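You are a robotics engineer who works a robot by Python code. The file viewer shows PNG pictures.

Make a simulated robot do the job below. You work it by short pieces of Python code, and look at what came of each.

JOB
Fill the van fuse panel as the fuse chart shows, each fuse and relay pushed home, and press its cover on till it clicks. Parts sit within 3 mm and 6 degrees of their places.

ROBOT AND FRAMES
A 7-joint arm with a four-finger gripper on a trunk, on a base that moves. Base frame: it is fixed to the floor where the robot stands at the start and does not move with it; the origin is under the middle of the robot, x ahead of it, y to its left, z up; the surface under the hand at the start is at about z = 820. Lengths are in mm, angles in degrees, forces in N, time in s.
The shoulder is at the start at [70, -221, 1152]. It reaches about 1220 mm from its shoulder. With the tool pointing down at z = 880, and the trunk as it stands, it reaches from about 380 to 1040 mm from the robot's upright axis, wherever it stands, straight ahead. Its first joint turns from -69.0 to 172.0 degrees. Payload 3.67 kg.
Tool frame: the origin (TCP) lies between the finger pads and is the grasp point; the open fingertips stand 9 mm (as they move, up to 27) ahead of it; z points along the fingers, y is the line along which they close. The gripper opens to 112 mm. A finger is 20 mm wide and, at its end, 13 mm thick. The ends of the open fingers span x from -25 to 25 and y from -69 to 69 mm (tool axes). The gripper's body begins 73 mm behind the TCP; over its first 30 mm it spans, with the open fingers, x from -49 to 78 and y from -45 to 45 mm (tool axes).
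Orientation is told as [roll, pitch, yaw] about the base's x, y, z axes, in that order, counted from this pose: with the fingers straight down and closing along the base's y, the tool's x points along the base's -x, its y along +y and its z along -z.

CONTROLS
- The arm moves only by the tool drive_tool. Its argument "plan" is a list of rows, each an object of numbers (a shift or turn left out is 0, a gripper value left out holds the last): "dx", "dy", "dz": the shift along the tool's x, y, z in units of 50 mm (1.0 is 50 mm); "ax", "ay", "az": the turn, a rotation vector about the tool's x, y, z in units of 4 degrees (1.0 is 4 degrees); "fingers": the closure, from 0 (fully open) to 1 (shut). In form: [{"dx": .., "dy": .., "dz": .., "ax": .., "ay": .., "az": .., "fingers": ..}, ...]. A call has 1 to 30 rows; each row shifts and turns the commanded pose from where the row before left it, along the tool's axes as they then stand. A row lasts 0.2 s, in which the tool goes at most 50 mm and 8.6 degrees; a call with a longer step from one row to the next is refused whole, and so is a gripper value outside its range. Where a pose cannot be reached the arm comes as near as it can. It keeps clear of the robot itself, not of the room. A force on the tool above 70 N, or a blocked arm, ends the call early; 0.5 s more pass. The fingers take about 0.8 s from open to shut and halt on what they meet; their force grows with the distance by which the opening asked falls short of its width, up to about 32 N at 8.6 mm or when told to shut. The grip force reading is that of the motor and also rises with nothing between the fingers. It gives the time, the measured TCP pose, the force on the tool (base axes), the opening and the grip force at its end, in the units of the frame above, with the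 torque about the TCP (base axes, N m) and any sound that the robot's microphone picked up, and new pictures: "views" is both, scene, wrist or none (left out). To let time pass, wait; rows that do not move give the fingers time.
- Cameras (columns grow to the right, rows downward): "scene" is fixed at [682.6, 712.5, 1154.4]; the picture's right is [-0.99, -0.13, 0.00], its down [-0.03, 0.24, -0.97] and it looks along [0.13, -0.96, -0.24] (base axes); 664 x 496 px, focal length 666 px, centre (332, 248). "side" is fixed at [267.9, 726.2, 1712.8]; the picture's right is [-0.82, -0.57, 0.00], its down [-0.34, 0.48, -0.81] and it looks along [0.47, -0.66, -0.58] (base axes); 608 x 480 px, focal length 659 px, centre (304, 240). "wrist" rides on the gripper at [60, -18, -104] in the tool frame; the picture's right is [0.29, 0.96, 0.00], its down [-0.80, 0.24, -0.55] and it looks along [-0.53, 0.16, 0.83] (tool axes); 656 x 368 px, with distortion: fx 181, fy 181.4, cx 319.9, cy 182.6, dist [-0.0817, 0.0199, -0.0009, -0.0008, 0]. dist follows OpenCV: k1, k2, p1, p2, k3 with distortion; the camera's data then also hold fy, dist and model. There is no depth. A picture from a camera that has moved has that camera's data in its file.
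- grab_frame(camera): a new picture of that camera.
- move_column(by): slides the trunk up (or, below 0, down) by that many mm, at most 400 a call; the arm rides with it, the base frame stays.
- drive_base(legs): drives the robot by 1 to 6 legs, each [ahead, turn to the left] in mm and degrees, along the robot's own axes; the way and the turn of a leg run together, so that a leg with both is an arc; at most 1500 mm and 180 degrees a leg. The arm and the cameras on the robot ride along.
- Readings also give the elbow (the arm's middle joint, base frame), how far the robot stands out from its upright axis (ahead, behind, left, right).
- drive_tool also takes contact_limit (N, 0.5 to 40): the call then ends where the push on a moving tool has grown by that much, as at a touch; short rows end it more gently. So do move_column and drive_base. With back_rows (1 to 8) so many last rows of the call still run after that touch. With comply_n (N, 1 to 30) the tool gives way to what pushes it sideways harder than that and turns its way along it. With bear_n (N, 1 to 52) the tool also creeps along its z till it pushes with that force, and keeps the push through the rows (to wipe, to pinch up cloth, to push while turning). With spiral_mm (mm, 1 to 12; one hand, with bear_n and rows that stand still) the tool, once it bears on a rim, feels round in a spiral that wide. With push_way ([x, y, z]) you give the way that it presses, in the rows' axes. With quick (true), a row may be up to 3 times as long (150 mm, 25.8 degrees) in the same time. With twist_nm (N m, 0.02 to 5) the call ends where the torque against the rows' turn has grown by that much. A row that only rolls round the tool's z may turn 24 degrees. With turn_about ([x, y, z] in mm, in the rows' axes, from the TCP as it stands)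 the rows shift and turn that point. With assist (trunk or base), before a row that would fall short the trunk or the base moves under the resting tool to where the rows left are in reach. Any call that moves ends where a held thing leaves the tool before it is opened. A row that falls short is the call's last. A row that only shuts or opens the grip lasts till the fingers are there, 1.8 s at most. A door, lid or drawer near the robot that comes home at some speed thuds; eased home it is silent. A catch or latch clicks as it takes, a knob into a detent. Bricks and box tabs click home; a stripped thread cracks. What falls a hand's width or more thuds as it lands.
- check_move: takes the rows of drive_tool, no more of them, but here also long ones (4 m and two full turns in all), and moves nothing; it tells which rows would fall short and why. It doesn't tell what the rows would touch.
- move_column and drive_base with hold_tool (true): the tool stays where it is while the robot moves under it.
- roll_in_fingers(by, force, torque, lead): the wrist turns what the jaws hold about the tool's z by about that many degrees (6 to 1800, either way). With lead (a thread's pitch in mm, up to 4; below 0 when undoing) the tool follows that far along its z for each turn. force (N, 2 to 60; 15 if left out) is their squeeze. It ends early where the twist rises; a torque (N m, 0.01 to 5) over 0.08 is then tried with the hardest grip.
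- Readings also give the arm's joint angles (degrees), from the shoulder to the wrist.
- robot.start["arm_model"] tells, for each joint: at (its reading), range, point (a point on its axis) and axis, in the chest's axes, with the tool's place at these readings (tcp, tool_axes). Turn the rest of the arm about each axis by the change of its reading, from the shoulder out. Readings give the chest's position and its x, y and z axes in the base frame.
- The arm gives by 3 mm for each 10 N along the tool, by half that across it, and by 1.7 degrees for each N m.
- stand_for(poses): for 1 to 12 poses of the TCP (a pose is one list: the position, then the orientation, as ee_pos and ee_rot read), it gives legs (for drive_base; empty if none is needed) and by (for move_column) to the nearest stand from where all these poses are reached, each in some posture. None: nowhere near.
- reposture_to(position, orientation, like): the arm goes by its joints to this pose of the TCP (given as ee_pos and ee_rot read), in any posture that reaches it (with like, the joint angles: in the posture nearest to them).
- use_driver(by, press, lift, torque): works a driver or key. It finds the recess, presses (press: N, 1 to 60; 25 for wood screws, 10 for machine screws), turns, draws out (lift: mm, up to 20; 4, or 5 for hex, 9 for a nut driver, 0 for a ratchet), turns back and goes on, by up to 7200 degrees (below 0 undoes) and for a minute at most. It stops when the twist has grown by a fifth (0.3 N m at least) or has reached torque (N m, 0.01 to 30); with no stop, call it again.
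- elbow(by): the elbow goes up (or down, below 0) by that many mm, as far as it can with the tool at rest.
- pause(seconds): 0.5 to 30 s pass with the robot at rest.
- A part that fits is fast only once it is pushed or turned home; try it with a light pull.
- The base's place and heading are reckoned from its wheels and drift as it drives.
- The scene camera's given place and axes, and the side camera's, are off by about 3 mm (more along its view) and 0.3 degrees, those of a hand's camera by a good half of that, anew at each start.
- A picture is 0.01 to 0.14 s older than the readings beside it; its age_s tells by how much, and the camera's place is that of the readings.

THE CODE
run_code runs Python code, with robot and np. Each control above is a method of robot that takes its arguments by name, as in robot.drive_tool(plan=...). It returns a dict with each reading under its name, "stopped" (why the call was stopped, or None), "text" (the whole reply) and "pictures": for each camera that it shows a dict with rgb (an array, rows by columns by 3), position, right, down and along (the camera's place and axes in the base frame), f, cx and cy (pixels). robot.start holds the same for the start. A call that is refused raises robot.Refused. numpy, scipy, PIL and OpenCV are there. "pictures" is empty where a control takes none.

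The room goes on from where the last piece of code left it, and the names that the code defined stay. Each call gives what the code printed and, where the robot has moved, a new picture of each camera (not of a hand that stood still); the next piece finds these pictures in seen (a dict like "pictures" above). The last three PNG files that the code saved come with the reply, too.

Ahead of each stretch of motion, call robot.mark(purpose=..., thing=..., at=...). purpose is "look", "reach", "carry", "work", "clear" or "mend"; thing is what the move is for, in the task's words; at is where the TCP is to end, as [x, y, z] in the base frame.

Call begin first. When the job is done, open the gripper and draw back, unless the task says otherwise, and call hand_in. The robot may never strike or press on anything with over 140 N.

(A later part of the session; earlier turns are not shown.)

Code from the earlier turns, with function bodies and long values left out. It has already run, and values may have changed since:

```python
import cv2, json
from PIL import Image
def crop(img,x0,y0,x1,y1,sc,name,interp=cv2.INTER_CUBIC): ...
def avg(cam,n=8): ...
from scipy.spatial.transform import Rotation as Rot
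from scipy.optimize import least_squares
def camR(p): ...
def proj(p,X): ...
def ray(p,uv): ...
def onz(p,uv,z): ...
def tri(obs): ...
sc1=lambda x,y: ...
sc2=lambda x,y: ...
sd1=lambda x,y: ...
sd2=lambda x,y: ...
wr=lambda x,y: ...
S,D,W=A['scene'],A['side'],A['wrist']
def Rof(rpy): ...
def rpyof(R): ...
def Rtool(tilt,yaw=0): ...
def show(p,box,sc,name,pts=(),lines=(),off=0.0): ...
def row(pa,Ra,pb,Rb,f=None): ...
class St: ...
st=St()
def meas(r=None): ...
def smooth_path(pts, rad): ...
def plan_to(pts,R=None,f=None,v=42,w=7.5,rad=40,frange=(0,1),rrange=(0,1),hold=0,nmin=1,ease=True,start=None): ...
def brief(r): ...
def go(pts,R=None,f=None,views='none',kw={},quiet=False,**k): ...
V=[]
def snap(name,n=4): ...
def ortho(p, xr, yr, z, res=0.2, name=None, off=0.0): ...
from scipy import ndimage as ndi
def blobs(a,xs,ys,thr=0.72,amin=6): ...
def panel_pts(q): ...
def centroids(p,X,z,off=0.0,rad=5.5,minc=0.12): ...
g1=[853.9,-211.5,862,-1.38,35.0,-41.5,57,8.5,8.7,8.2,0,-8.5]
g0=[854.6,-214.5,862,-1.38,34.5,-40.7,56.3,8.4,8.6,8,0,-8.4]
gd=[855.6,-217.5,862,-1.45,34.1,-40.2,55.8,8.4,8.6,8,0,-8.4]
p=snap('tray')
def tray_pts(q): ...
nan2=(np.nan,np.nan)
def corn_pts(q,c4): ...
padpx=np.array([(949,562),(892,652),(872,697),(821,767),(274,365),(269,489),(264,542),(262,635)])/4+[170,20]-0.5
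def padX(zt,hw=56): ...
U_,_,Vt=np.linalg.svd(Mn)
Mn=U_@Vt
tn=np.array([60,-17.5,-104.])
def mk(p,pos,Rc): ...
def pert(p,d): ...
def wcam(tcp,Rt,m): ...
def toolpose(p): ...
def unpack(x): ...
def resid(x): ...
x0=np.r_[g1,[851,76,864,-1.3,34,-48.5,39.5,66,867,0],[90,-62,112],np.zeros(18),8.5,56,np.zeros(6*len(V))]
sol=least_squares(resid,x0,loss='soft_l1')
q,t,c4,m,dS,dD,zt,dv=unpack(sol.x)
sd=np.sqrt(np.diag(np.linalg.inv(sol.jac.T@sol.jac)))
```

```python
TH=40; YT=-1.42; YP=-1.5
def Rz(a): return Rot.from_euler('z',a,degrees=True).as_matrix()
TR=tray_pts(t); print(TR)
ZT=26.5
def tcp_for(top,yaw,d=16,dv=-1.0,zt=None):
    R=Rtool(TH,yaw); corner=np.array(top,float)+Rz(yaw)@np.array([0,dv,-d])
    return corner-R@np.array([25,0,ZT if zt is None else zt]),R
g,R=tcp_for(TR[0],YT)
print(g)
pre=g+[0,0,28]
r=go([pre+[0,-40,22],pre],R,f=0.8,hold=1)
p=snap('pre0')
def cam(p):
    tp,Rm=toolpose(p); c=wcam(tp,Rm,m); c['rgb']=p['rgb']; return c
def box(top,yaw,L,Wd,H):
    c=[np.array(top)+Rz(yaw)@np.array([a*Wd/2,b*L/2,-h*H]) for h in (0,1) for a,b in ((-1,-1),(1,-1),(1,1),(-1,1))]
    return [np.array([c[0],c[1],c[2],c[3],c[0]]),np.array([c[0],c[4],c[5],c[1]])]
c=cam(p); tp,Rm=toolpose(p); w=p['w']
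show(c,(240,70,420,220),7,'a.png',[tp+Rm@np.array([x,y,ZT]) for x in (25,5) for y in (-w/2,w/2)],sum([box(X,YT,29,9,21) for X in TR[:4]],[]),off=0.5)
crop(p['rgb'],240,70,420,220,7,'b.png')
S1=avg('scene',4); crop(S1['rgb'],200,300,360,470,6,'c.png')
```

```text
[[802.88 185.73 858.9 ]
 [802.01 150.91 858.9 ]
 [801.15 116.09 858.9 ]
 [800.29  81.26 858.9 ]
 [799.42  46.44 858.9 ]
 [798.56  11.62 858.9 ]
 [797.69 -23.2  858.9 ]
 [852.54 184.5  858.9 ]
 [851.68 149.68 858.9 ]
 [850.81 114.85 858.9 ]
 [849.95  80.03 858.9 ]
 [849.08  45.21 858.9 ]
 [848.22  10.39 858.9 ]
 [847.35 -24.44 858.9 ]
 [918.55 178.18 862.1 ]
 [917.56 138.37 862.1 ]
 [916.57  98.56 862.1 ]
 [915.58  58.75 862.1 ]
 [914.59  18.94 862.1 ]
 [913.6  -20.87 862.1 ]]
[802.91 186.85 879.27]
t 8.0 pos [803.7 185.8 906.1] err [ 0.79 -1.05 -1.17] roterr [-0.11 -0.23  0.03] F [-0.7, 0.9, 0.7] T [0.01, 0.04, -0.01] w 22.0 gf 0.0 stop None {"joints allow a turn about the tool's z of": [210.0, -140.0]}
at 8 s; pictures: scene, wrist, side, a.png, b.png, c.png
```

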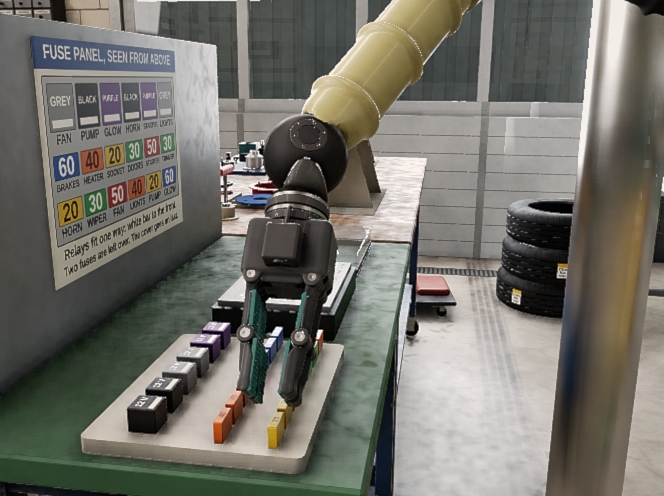

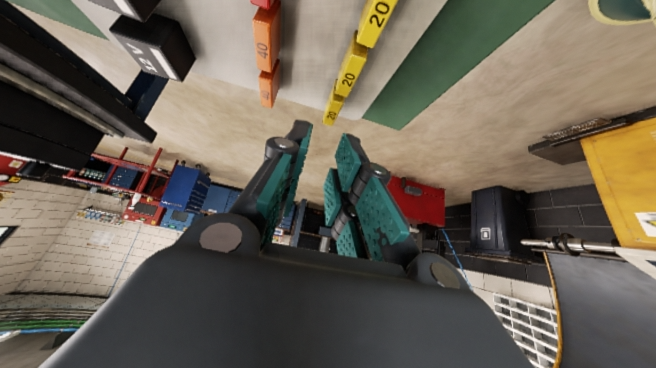

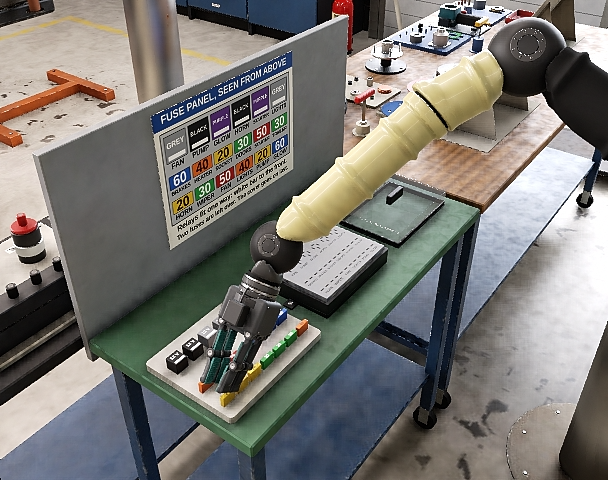

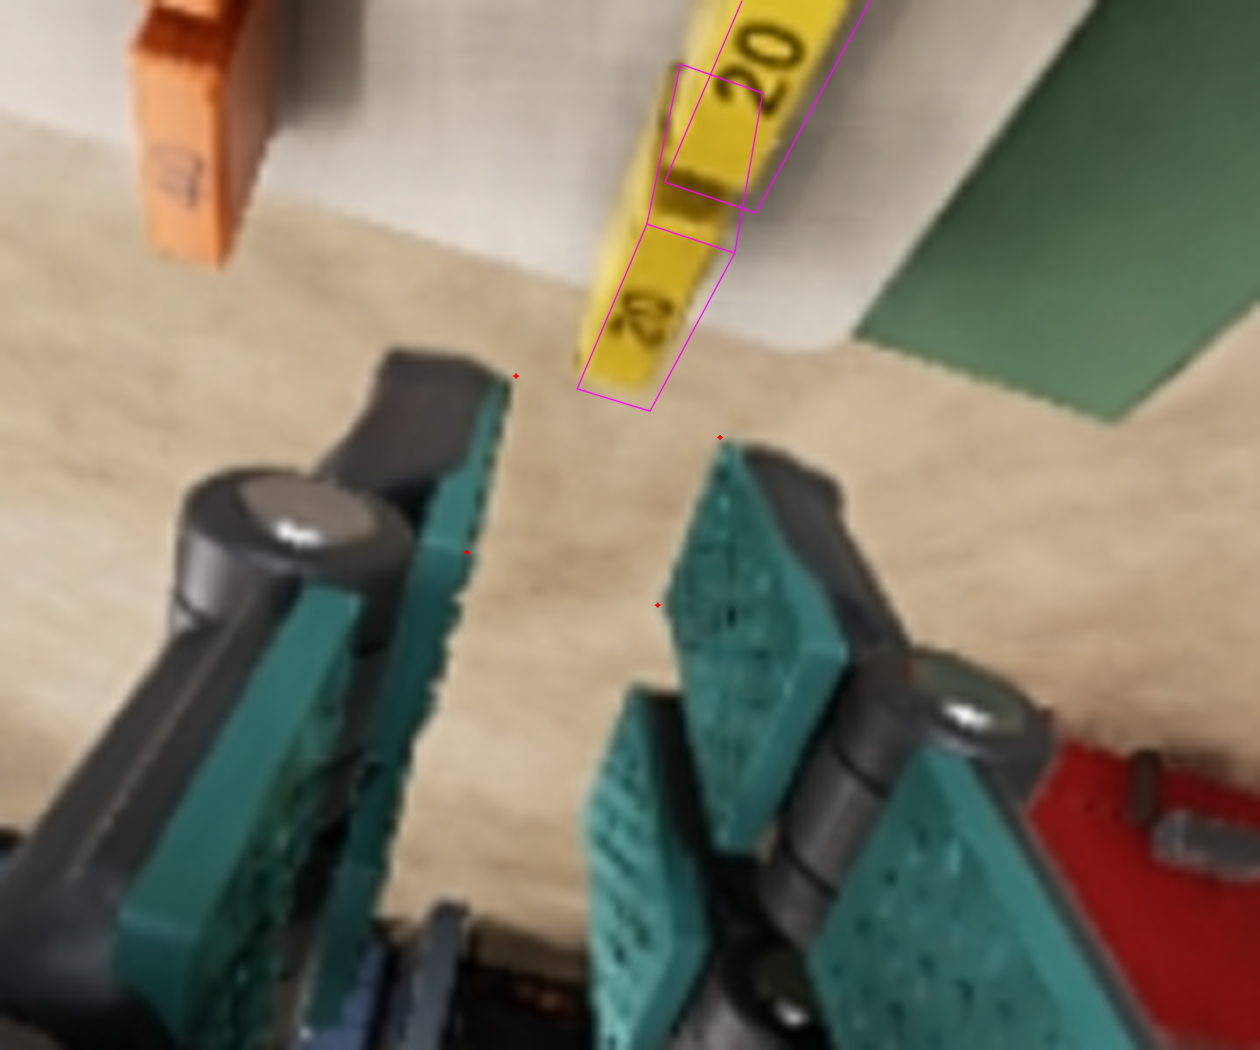

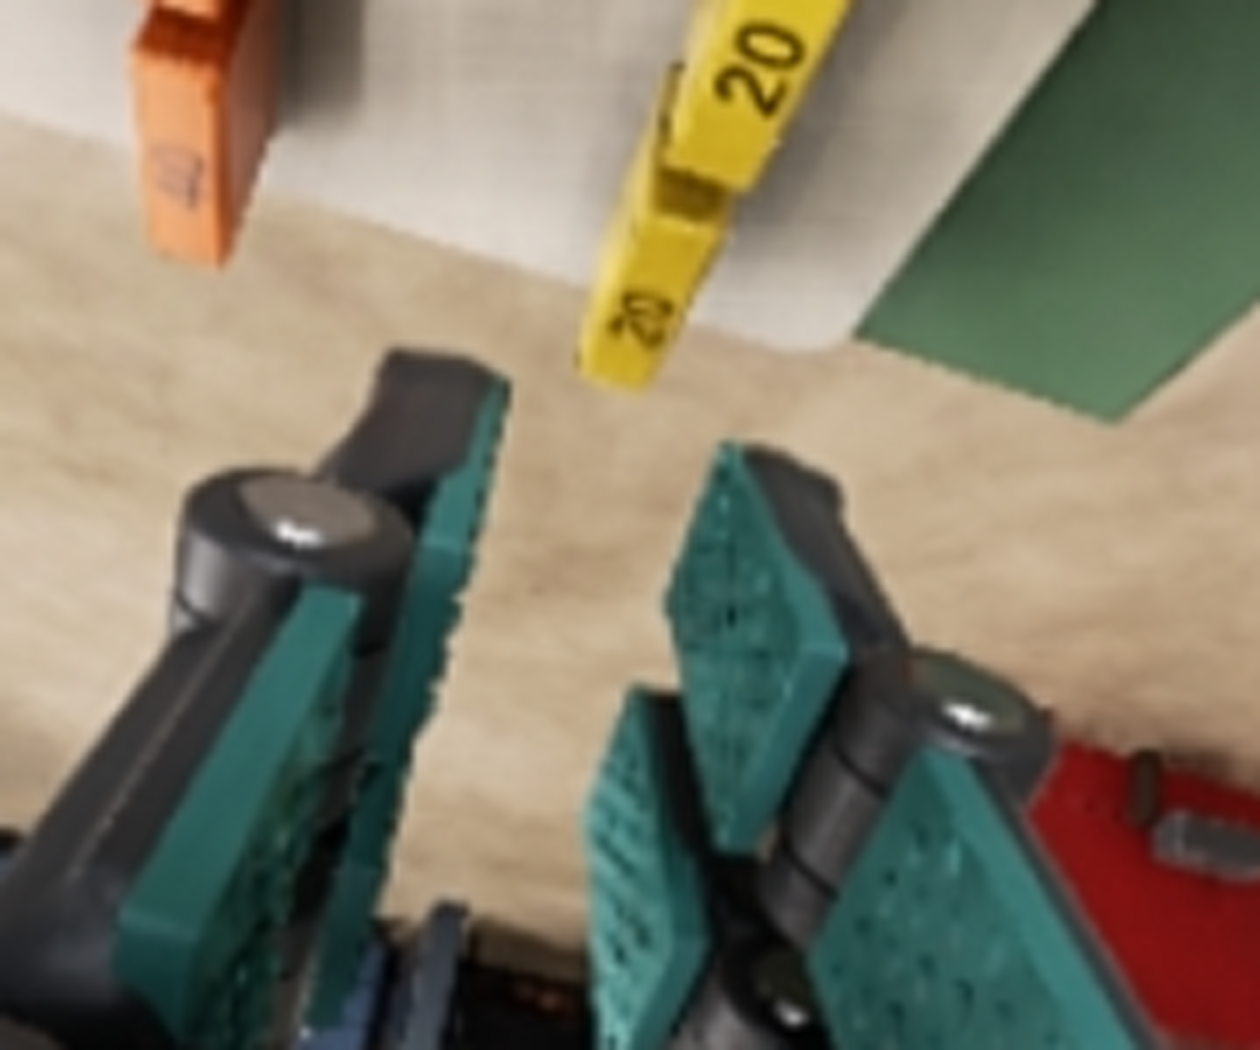

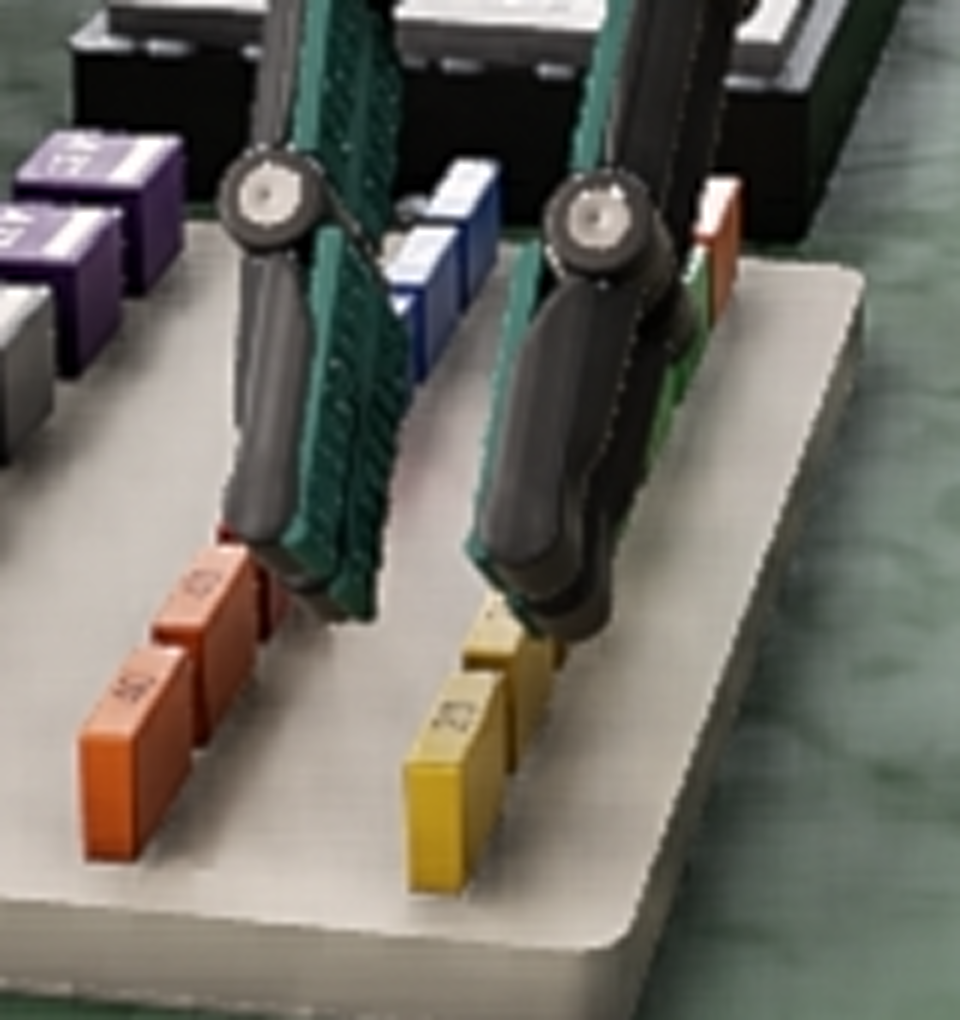

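```python
crop(p['rgb'],120,0,420,135,5,'a.png')
tr=np.full((20,2),np.nan)
cv_=lambda x,y:(240+x/7-.5,70+y/7-.5)
tr[0]=cv_(642,321); tr[1]=cv_(762,68); tr[7]=cv_(180,177)
c=cam(p); print(proj(c,TR[[0,1,2,7,8,14]]))
g_=p['rgb'].astype(float)
def darkc(img,uv,rad,dark=True):
    g=img.astype(float).sum(2); Y,X=np.mgrid[:g.shape[0],:g.shape[1]]; c=np.array(uv,float)
    for i in range(4):
        mm=(X-c[0])**2+(Y-c[1])**2<rad**2
        md=np.median(g[mm]); w_=np.clip((md-g if dark else g-md)-40,0,None)*mm
        c=np.array([(w_*X).sum(),(w_*Y).sum()])/w_.sum()
    return c
print(tr[[0,1,7]])
```

```text
[[332.17 116.23]
 [349.25  80.65]
 [380.56  15.69]
 [266.12  96.06]
 [262.99  51.69]
 [165.26  66.47]]
[[331.21 115.36]
 [348.36  79.21]
 [265.21  94.79]]
at 8 s; pictures: a.png
```

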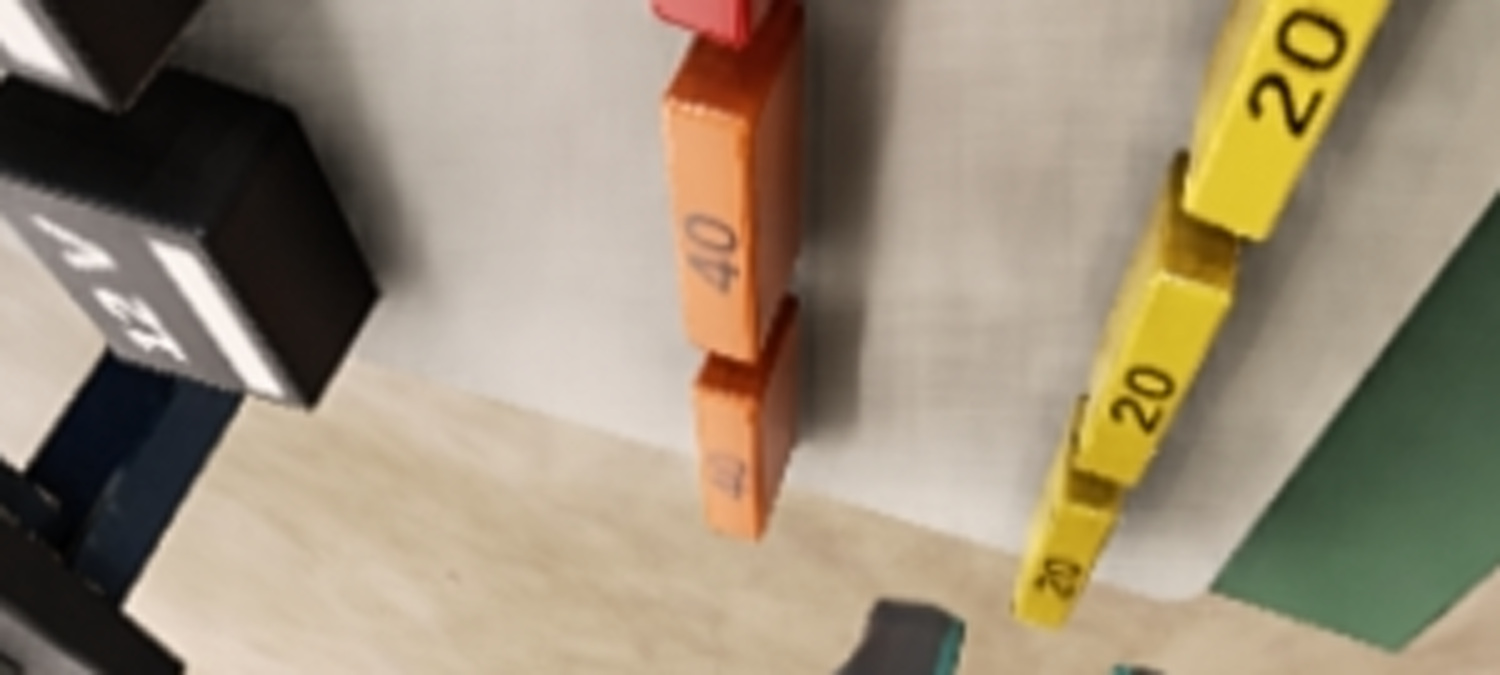

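```python
cv2_=lambda x,y:(120+x/5-.5,y/5-.5)
tr[2]=cv2_(1298,76); tr[8]=cv2_(712,254); tr[14]=cv2_(222,325)
p['tray']=tr
x0=np.r_[sol.x,np.zeros(6)]
sol=least_squares(resid,x0,loss='soft_l1'); q,t,c4,m,dS,dD,zt,dv=unpack(sol.x)
for n_,a_ in zip('panel tray corn mount dS dD zt dv'.split(),unpack(sol.x)): print(n_,a_)
TR=tray_pts(t); print(TR[0])
tp,Rm=toolpose(p); true_now=tp+dv[-1,:3]; print('true now',true_now,'cmd',st.p, 'bias',true_now-st.p)
ZT=26.0
g,R=tcp_for(TR[0],YT)
bias=true_now-st.p
r=go([g-bias],R,v=14,hold=0)
r=go([st.p],f=1.0)
p=snap('grip0')
crop(p['rgb'],240,70,420,220,7,'a.png')
S1=avg('scene',4); crop(S1['rgb'],200,320,360,470,6,'b.png')
D1=avg('side',4); crop(D1['rgb'],170,330,290,430,9,'c.png')
```

```text
panel [ 854.16 -216.03  865.07   -1.54   34.03  -40.09   57.83    8.39    8.45    6.13   -1.83  -10.1 ]
tray [850.28  80.14 858.45  -1.5   34.84 -49.75  39.78  66.22 861.61   0.19]
corn [ 90.07 -62.56 110.09]
mount [ 0.7   0.72  1.59 -0.1  -0.08  0.1 ]
dS [ 1.42  3.13  0.51  0.18  0.54 -0.06]
dD [ 0.49 -0.71  0.   -0.02 -0.03 -0.05]
zt [ 8.19 56.63]
dv [[ 0.25  0.33 -0.12  0.02 -0.05  0.01]
 [-0.04 -1.11 -0.08 -0.03  0.03 -0.04]
 [ 0.06  0.28 -0.11  0.01 -0.02 -0.07]
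 [-0.4  -0.05  0.31  0.02 -0.03  0.07]]
[803.28 185.92 858.45]
true now [803.92 186.39 907.27] cmd [802.91 186.85 907.27] bias [ 1.01 -0.46  0.  ]
t 9.3 pos [803.4 186.8 877.8] err [ 1.09 -1.02 -0.64] roterr [-0.11 -0.23  0.03] F [-0.3, -0.6, -0.5] T [-0.01, -0.01, 0.0] w 22.0 gf 0.0 stop None {"joints allow a turn about the tool's z of": [220.0, -140.0]}
t 9.8 pos [803.6 186.7 877.5] err [ 1.29 -1.12 -0.94] roterr [-0.11 -0.23  0.03] F [-0.6, -0.2, -0.3] T [-0.03, 0.02, 0.02] w 9.2 gf 31.0 stop None {'mean force': [-0.44, 0.07, 0.09], "joints allow a turn about the tool's z of": [220.0, -140.0]}
at 10 s; pictures: scene, wrist, side, a.png, b.png, c.png
```

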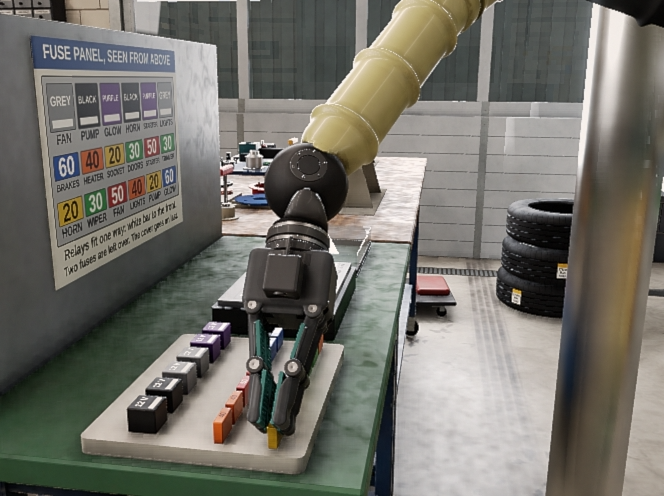

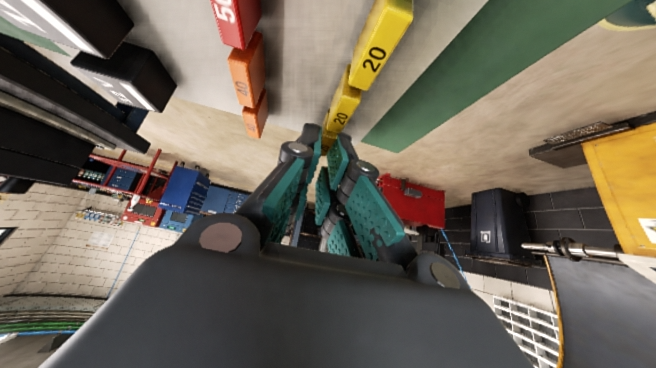

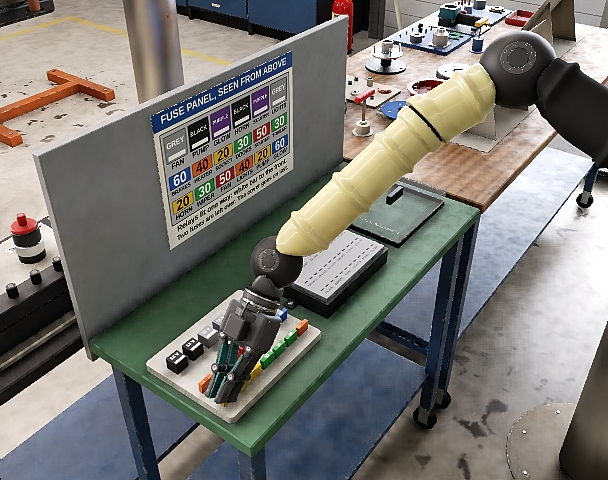

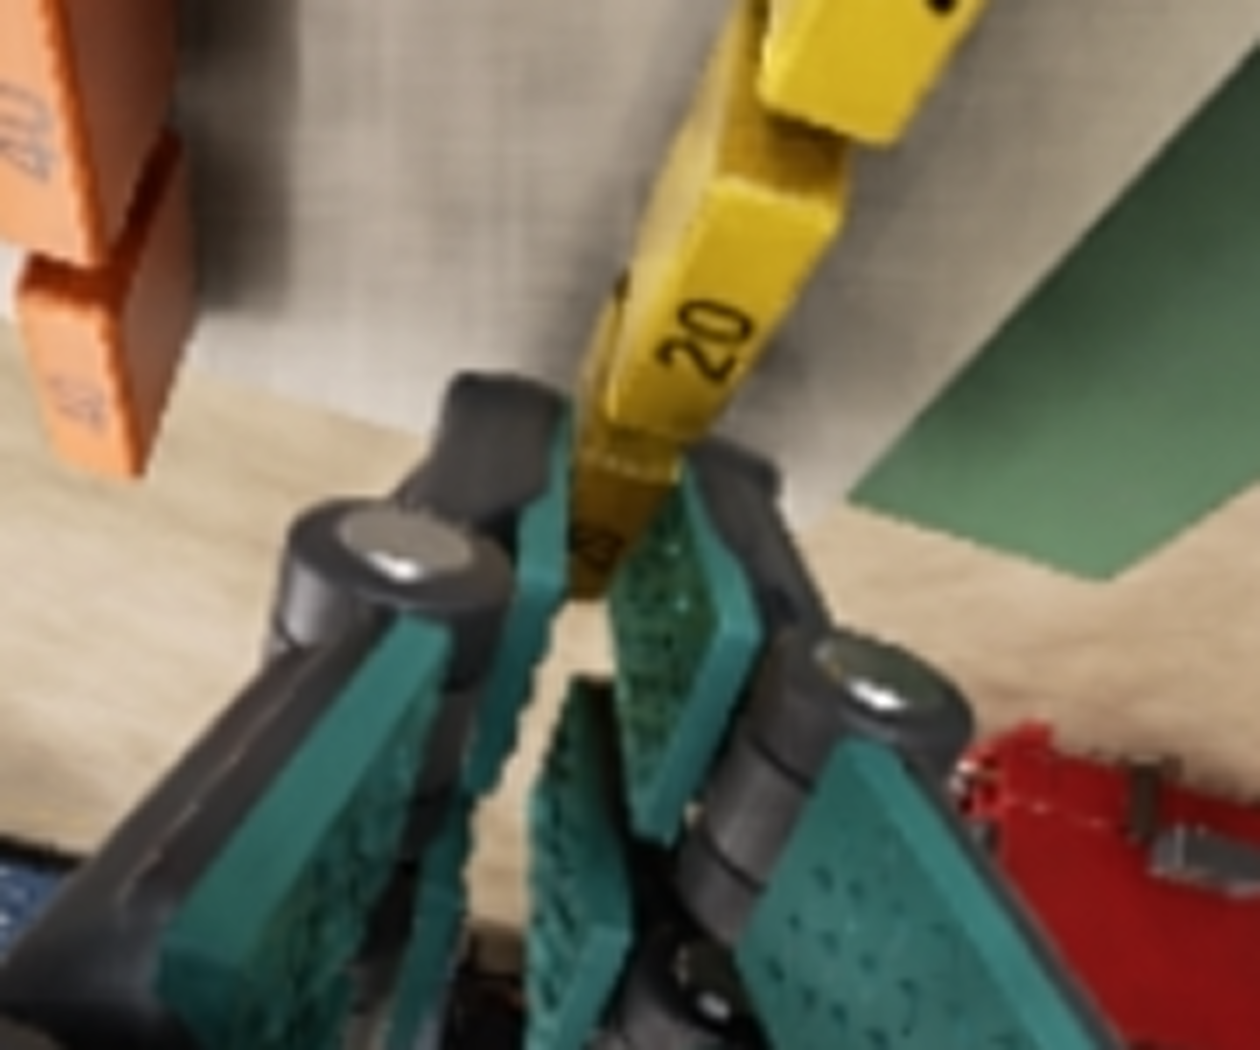

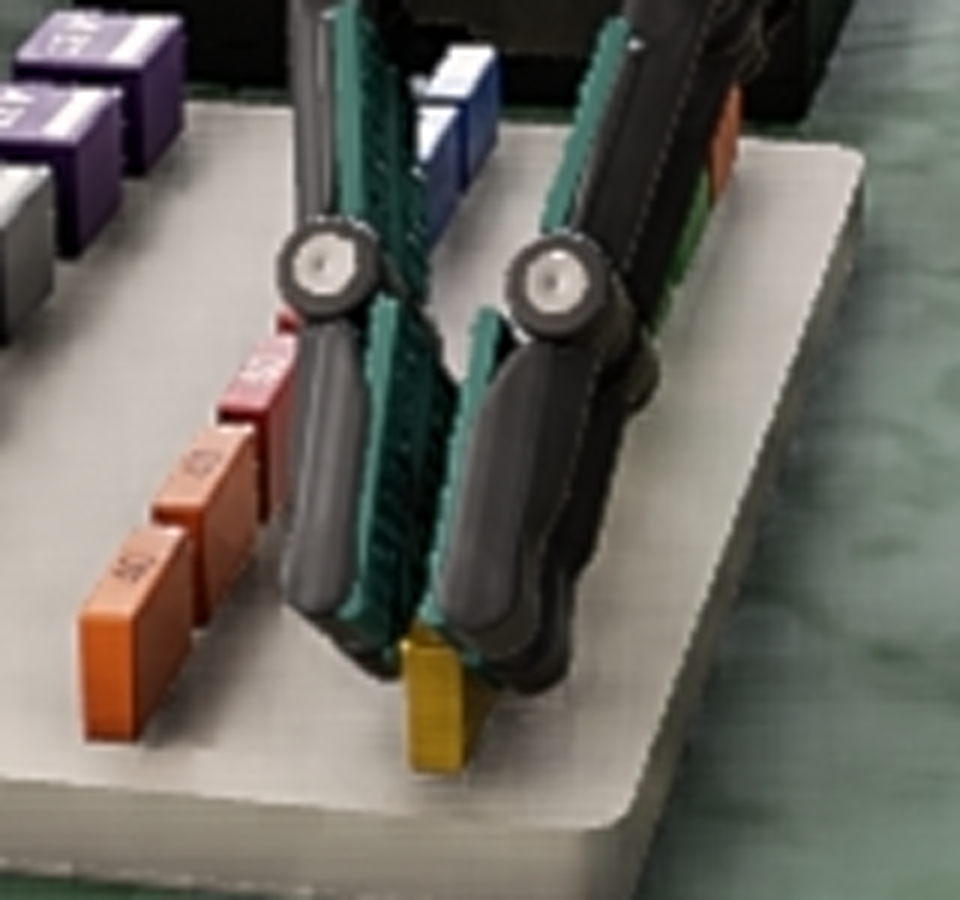

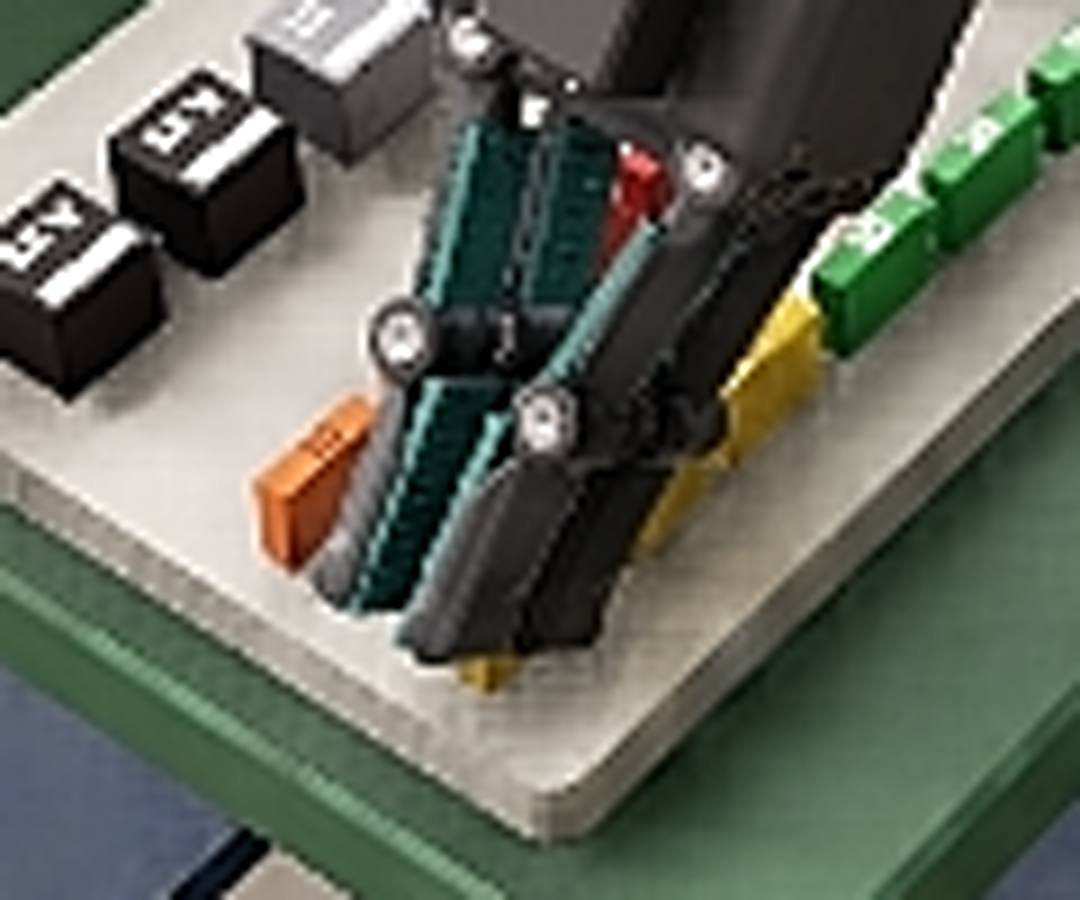

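```python
def slot(rw,i):
    u={0:q[5],1:0.0,2:q[6]+q[10]}[rw]
    return np.array([q[0],q[1],q[2]])+Rz(q[3])@np.array([u,(2.5-i)*q[4],0])
YP=q[3]; YT=t[3]
sl=slot(0,0); print(sl)
gp,R=tcp_for(sl+[0,0,21.5],YP)
robot.mark(purpose='carry',thing='yellow 20 A fuse to HORN',at=[float(v) for v in gp])
hov=gp+[0,0,21]-bias
a_=st.p.copy()
r=go([a_+[0,0,74],np.r_[hov[:2],a_[2]+74],hov],R,rad=28,hold=1)
p=snap('hov0')
c=cam(p)
show(c,(260,40,420,170),8,'a.png',panel_pts(q)[[0,1,2,3,8,9,10,11]],off=0.5)
S1=avg('scene',4); crop(S1['rgb'],260,230,360,320,10,'b.png')
D1=avg('side',4); crop(D1['rgb'],280,240,370,320,11,'c.png')
```

```text
[ 816.37 -129.9   865.07]
t 13.2 pos [ 814.8 -127.8  927.1] err [-0.6   0.2  -0.46] roterr [-0.11 -0.23  0.15] F [-0.9, -0.1, 0.0] T [0.02, 0.02, -0.02] w 9.2 gf 31.8 stop None {"joints allow a turn about the tool's z of": [310.0, -110.0]}
at 13 s; pictures: scene, wrist, side, a.png, b.png, c.png
```

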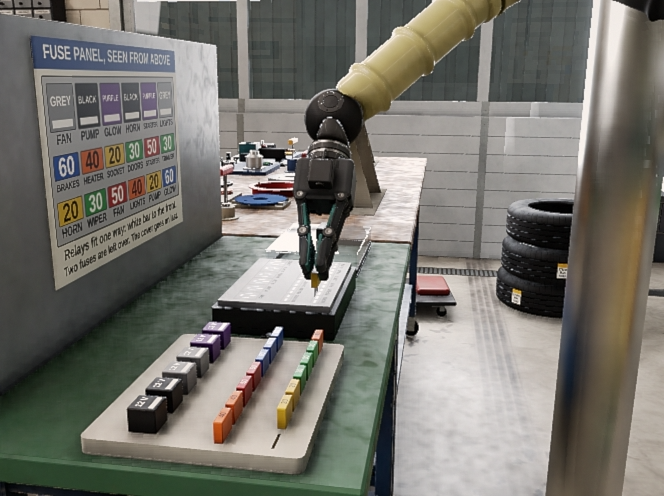

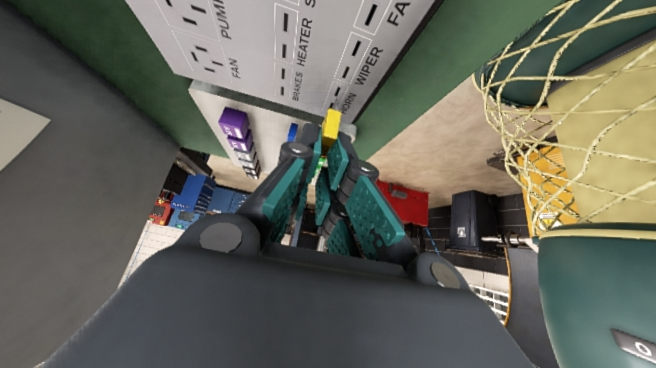

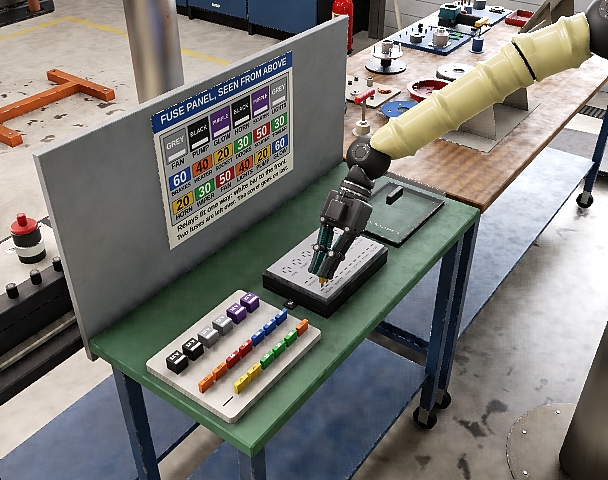

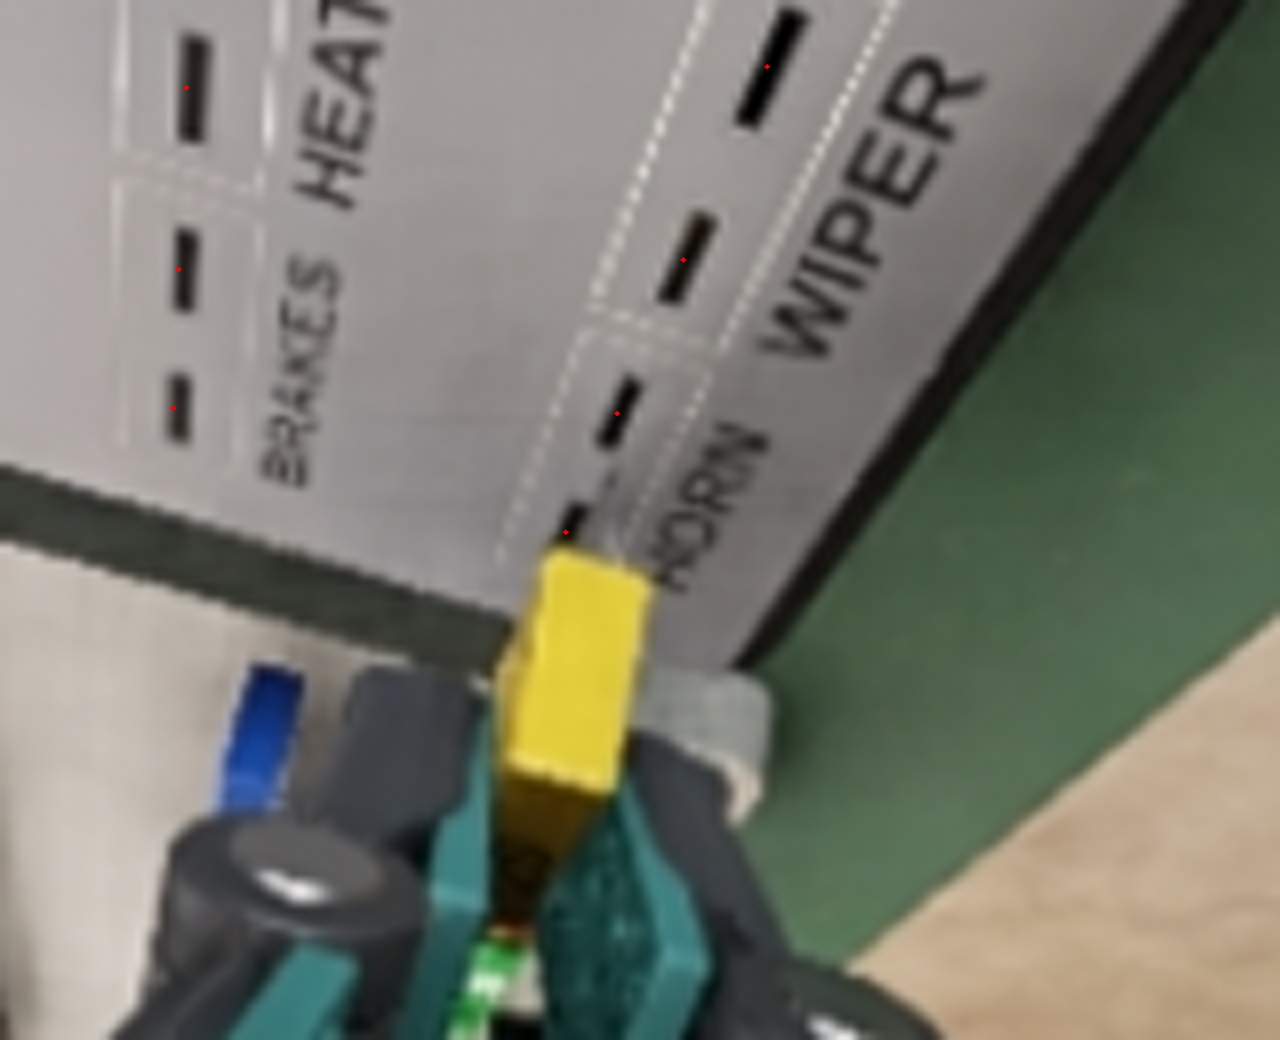

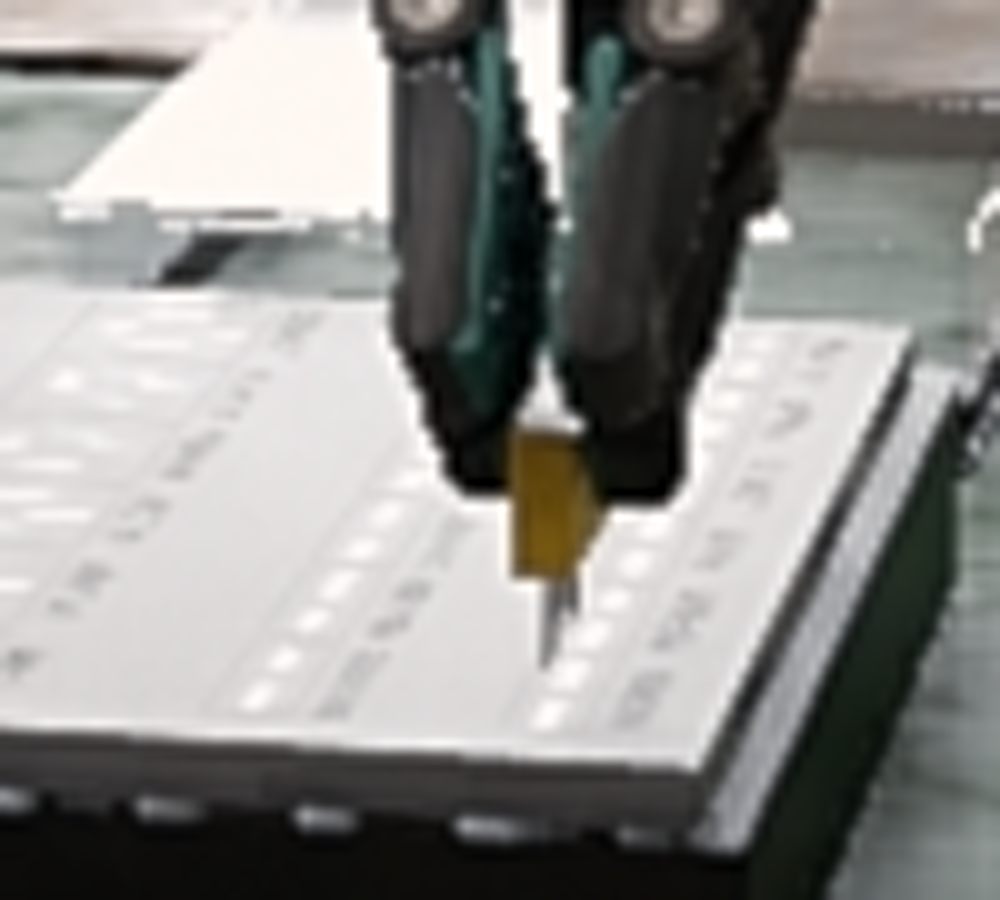

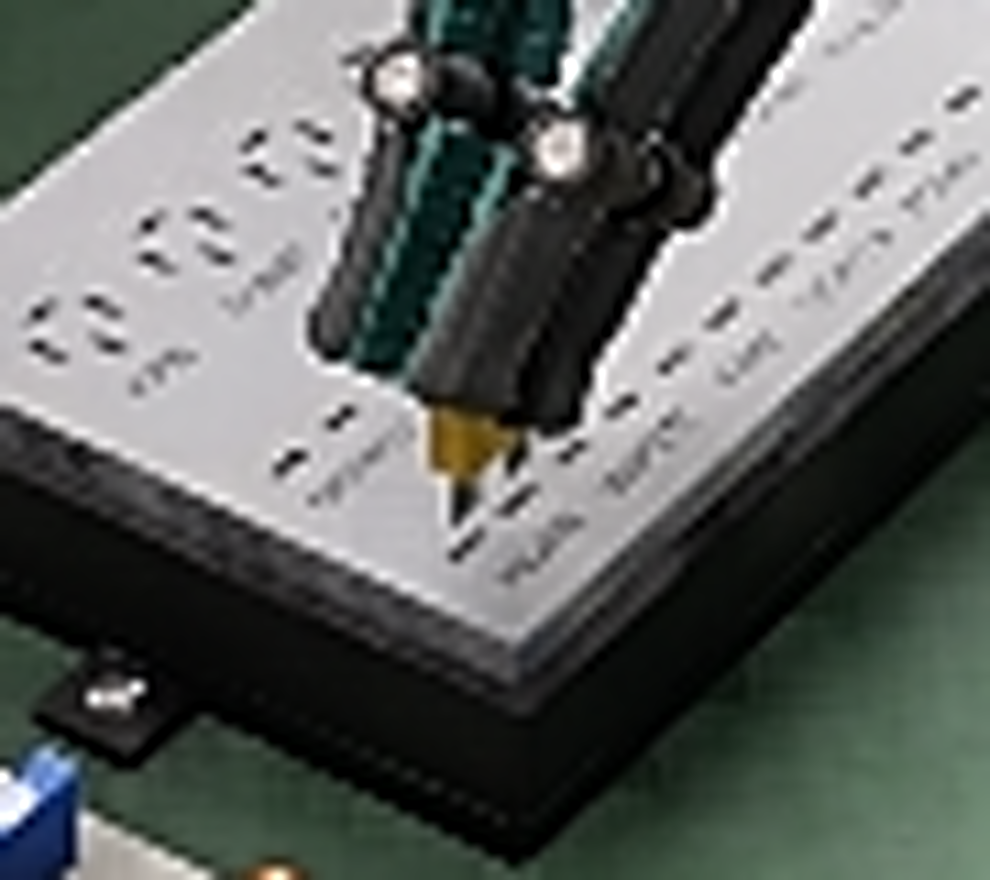

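```python
def truecam(p,d):
    tp,Rm=toolpose(p); tp=tp+d[:3]; Rm=Rot.from_rotvec(d[3:],degrees=True).as_matrix()@Rm
    c=wcam(tp,Rm,m); c['rgb']=p['rgb']; return c,tp,Rm
def slot_px(c,skip=()):
    X=panel_pts(q); uv=proj(c,X); cc=(X-c['position'])@camR(c).T
    out=np.full((48,2),np.nan); img=c['rgb']; g=img.astype(np.float32).mean(2); sat=(img.max(2).astype(np.float32)-img.min(2))
    for j,P in enumerate(X):
        if j in skip or cc[j,2]<30 or np.hypot(*cc[j,:2])/cc[j,2]>1.5: continue
        alongx=(j%8) in (5,6,7); rx,ry=(6.0,3.4) if alongx else (3.0,7.4)
        if j%8==4: ry=6
        if j%8==7: rx=5.0
        ce=P.copy(); ok=True
        for it in range(3):
            a_,b_=np.meshgrid(np.arange(-rx,rx+.01,.2),np.arange(-ry,ry+.01,.2))
            G=ce+np.c_[a_.ravel(),b_.ravel(),0*a_.ravel()]@Rz(q[3]).T; u=proj(c,G)
            if u[:,0].min()<1 or u[:,1].min()<1 or u[:,0].max()>654 or u[:,1].max()>366: ok=False;break
            v=ndi.map_coordinates(g,[u[:,1],u[:,0]],order=1).reshape(a_.shape); sa=ndi.map_coordinates(sat,[u[:,1],u[:,0]],order=1)
            rim=np.r_[v[0],v[-1],v[:,0],v[:,-1]]; bg=np.median(rim); d=1-v/bg; mx=d.max()
            w_=np.clip(d-0.3*mx,0,0.5*mx).ravel()
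            if w_.sum()<=0: ok=False;break
            ce=(w_[:,None]*G).sum(0)/w_.sum()
        if ok and mx>0.35 and bg>70 and rim.min()>0.72*bg and sa.max()<35 and np.linalg.norm(ce-P)<3.5: out[j]=proj(c,ce)[0]
    return out
def locate(p,skip=()):
    d=np.zeros(6); X=panel_pts(q)
    for it in range(2):
        uv=slot_px(truecam(p,d)[0],skip)
        f=lambda d:np.r_[np.nan_to_num(proj(truecam(p,d)[0],X)-uv).ravel()/0.3,d[:3]/0.8,d[3:]/0.15]
        so=least_squares(f,d,loss='soft_l1'); d=so.x
    n=int((~np.isnan(uv[:,0])).sum()); p['slots']=uv; p['d']=d
    print('slots',n,'d',d,'rms px',round(float(np.sqrt((so.fun[:96]**2).sum()/max(2*n,1))*.3),2))
    return truecam(p,d)
c,tp,Rm=locate(p); print(tp,tp-st.p, Rot.from_matrix(Rm@st.R.T).as_rotvec(degrees=True))
cv3=lambda x,y:(260+x/8-.5,40+y/8-.5)
obs=np.array([cv3(548,546),cv3(654,575),cv3(510,762),cv3(614,794),cv3(514,930)])
def fcorn(x):
    top=x[:3]; Q=Rz(YP)@Rot.from_euler('xy',x[3:5],degrees=True).as_matrix(); L,Wd,H=x[5:8]
    return top+np.array([(Wd/2,-L/2,-H),(-Wd/2,-L/2,-H),(Wd/2,-L/2,0),(-Wd/2,-L/2,0),(1.5,L/2,0)])@Q.T
top0=tp+Rm@(R.T@(sl+[0,0,21.5]-gp))
so=least_squares(lambda x:np.r_[(proj(c,fcorn(x))-obs).ravel()/.4,(x[:3]-top0)/[1,1.5,.8],x[3:5]/1.,(x[5]-29.2)/.3,(x[6]-9.2)/.3,(x[7]-21.5)/1],np.r_[top0,0,0,29.2,9.2,21.5])
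print(top0,so.x,so.fun[:10]*.4); print('slot',slot(0,0))
for pp,dd,cr,sc_,uvs in [(S1,dS,(260,230),10,[(511,432),(511,577),(562,578),(545,667)]),(D1,dD,(280,240),11,[(432,410),(460,483),(455,525)])]:
    cc=pert(pp,dd); cc['rgb']=pp['rgb']
    Q=Rz(YP); top=so.x[:3]; L,Wd,H=so.x[5:8]
    bl=[np.array([top+Q@[0,s_*8.4+a_*4.05,-H-h] for a_,h in ((-1,0),(-1,12.7),(1,12.7),(1,0))]) for s_ in (-1,1)]
    lines=[np.array([top+Q@[a_*Wd/2,L/2,-h*H] for a_,h in ((-1,0),(-1,1),(1,1),(1,0),(-1,0))])]+bl
    if pp is S1: show(cc,(295,260,335,310),18,'b.png',panel_pts(q)[[0,1,8,9]],lines)
    else: show(cc,(305,265,345,300),22,'c.png',panel_pts(q)[[0,1,8,9]],lines)
```

```text
slots 11 d [ 0.51 -0.57  0.68 -0.05  0.05 -0.11] rms px 0.08
[ 816.22 -127.63  927.67] [0.83 0.38 0.11] [-0.16 -0.18  0.09]
[ 816.25 -129.12  907.68] [ 814.94 -127.72  905.95    0.79   -2.58   28.61    9.09   21.45] [ 0.57  0.04  0.2   0.07  1.1   0.55  1.87  0.07 -4.73 -0.64]
slot [ 816.37 -129.9   865.07]
at 13 s; pictures: b.png, c.png
```

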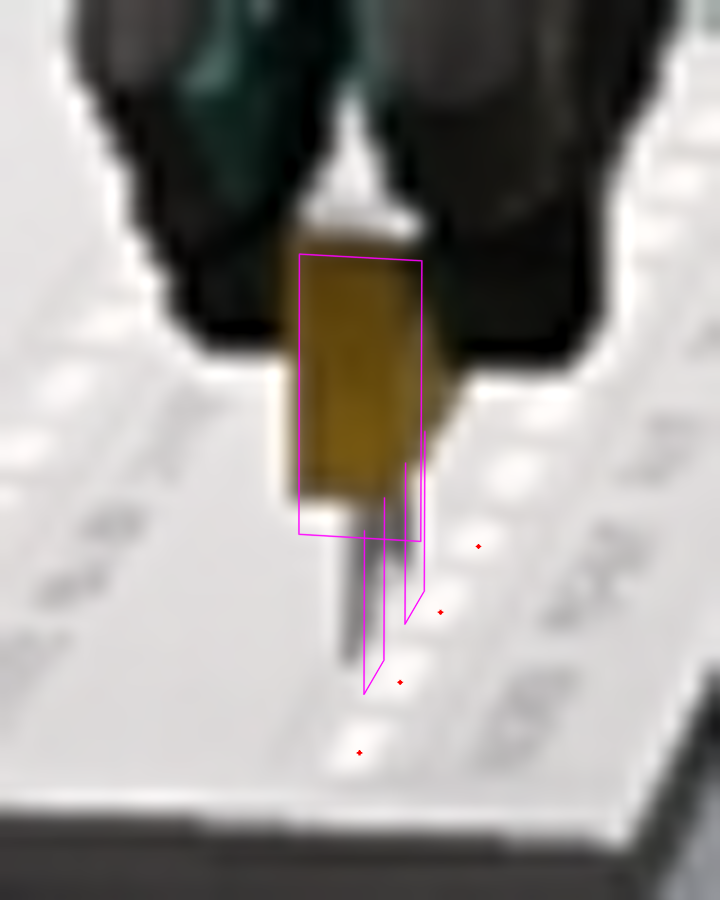

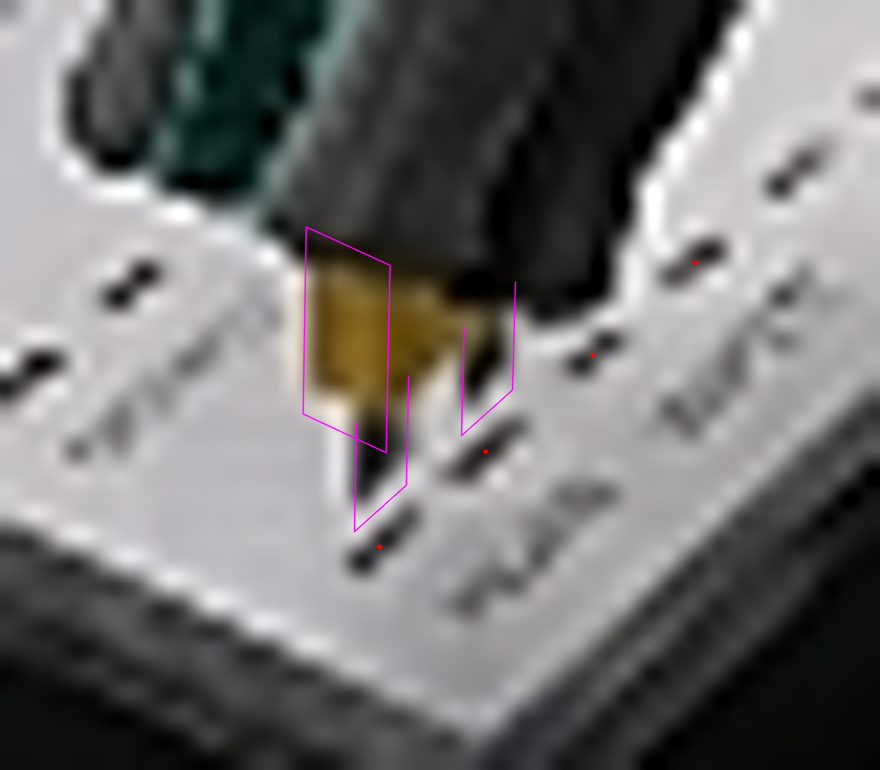

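```python
cS=pert(S1,dS); cD=pert(D1,dD)
def fpts(x,loc):
    Q=Rz(YP)@Rot.from_euler('xy',x[3:5],degrees=True).as_matrix(); return x[:3]+np.array(loc)@Q.T
def ff(x):
    L,Wd,H,Bl=x[5:9]
    a=(proj(c,fpts(x,[(Wd/2,-L/2,-H),(-Wd/2,-L/2,-H),(Wd/2,-L/2,0),(-Wd/2,-L/2,0)]))-obs[:4]).ravel()/.4
    b=(proj(c,fpts(x,[(0,L/2,0)]))-obs[4])[0,1:]/.5
    sS=np.array([(287,236),(288,498),(348,664)])/18+[295,260]
    e=(proj(cS,fpts(x,[(Wd/2,L/2,0),(Wd/2,L/2,-H),(0,12.4,-H-Bl)]))-sS).ravel()/.5
    sD=np.array([(312,385),(388,420),(360,503)])/22+[305,265]
    f=(proj(cD,fpts(x,[(Wd/2,L/2,-H),(-Wd/2,L/2,-H),(0,12.4,-H-Bl)]))-sD).ravel()/.4
    return np.r_[a,b,e,f,(x[:3]-top0)/[1,1.5,1],x[3:5]/.7,(L-29.2)/.3,(Wd-9.2)/.3,(H-21)/1.5,(Bl-12.7)/1]
so=least_squares(ff,np.r_[top0,0,0,29.2,9.2,21.5,12.7]); print(top0,so.x); print(so.fun)
print('blade tips',fpts(so.x,[(0,0,-so.x[7]-so.x[8])]),'slot',slot(0,0))
```

```text
[ 816.25 -129.12  907.68] [ 816.28 -129.65  907.23   -0.05   -0.28   29.15    8.9    20.79   13.02]
[ 1.14 -0.5   0.18  0.7  -1.08  0.04  0.8   0.12 -0.55 -0.08 -0.67 -0.37  0.36  0.04  0.   -1.2  -0.36 -0.61 -0.01 -0.75 -0.35  0.03 -0.35 -0.45 -0.07 -0.4
 -0.17 -1.01 -0.14  0.32]
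blade tips [[ 816.45 -129.69  873.43]] slot [ 816.37 -129.9   865.07]
at 13 s; pictures: none, as the robot has not moved
```

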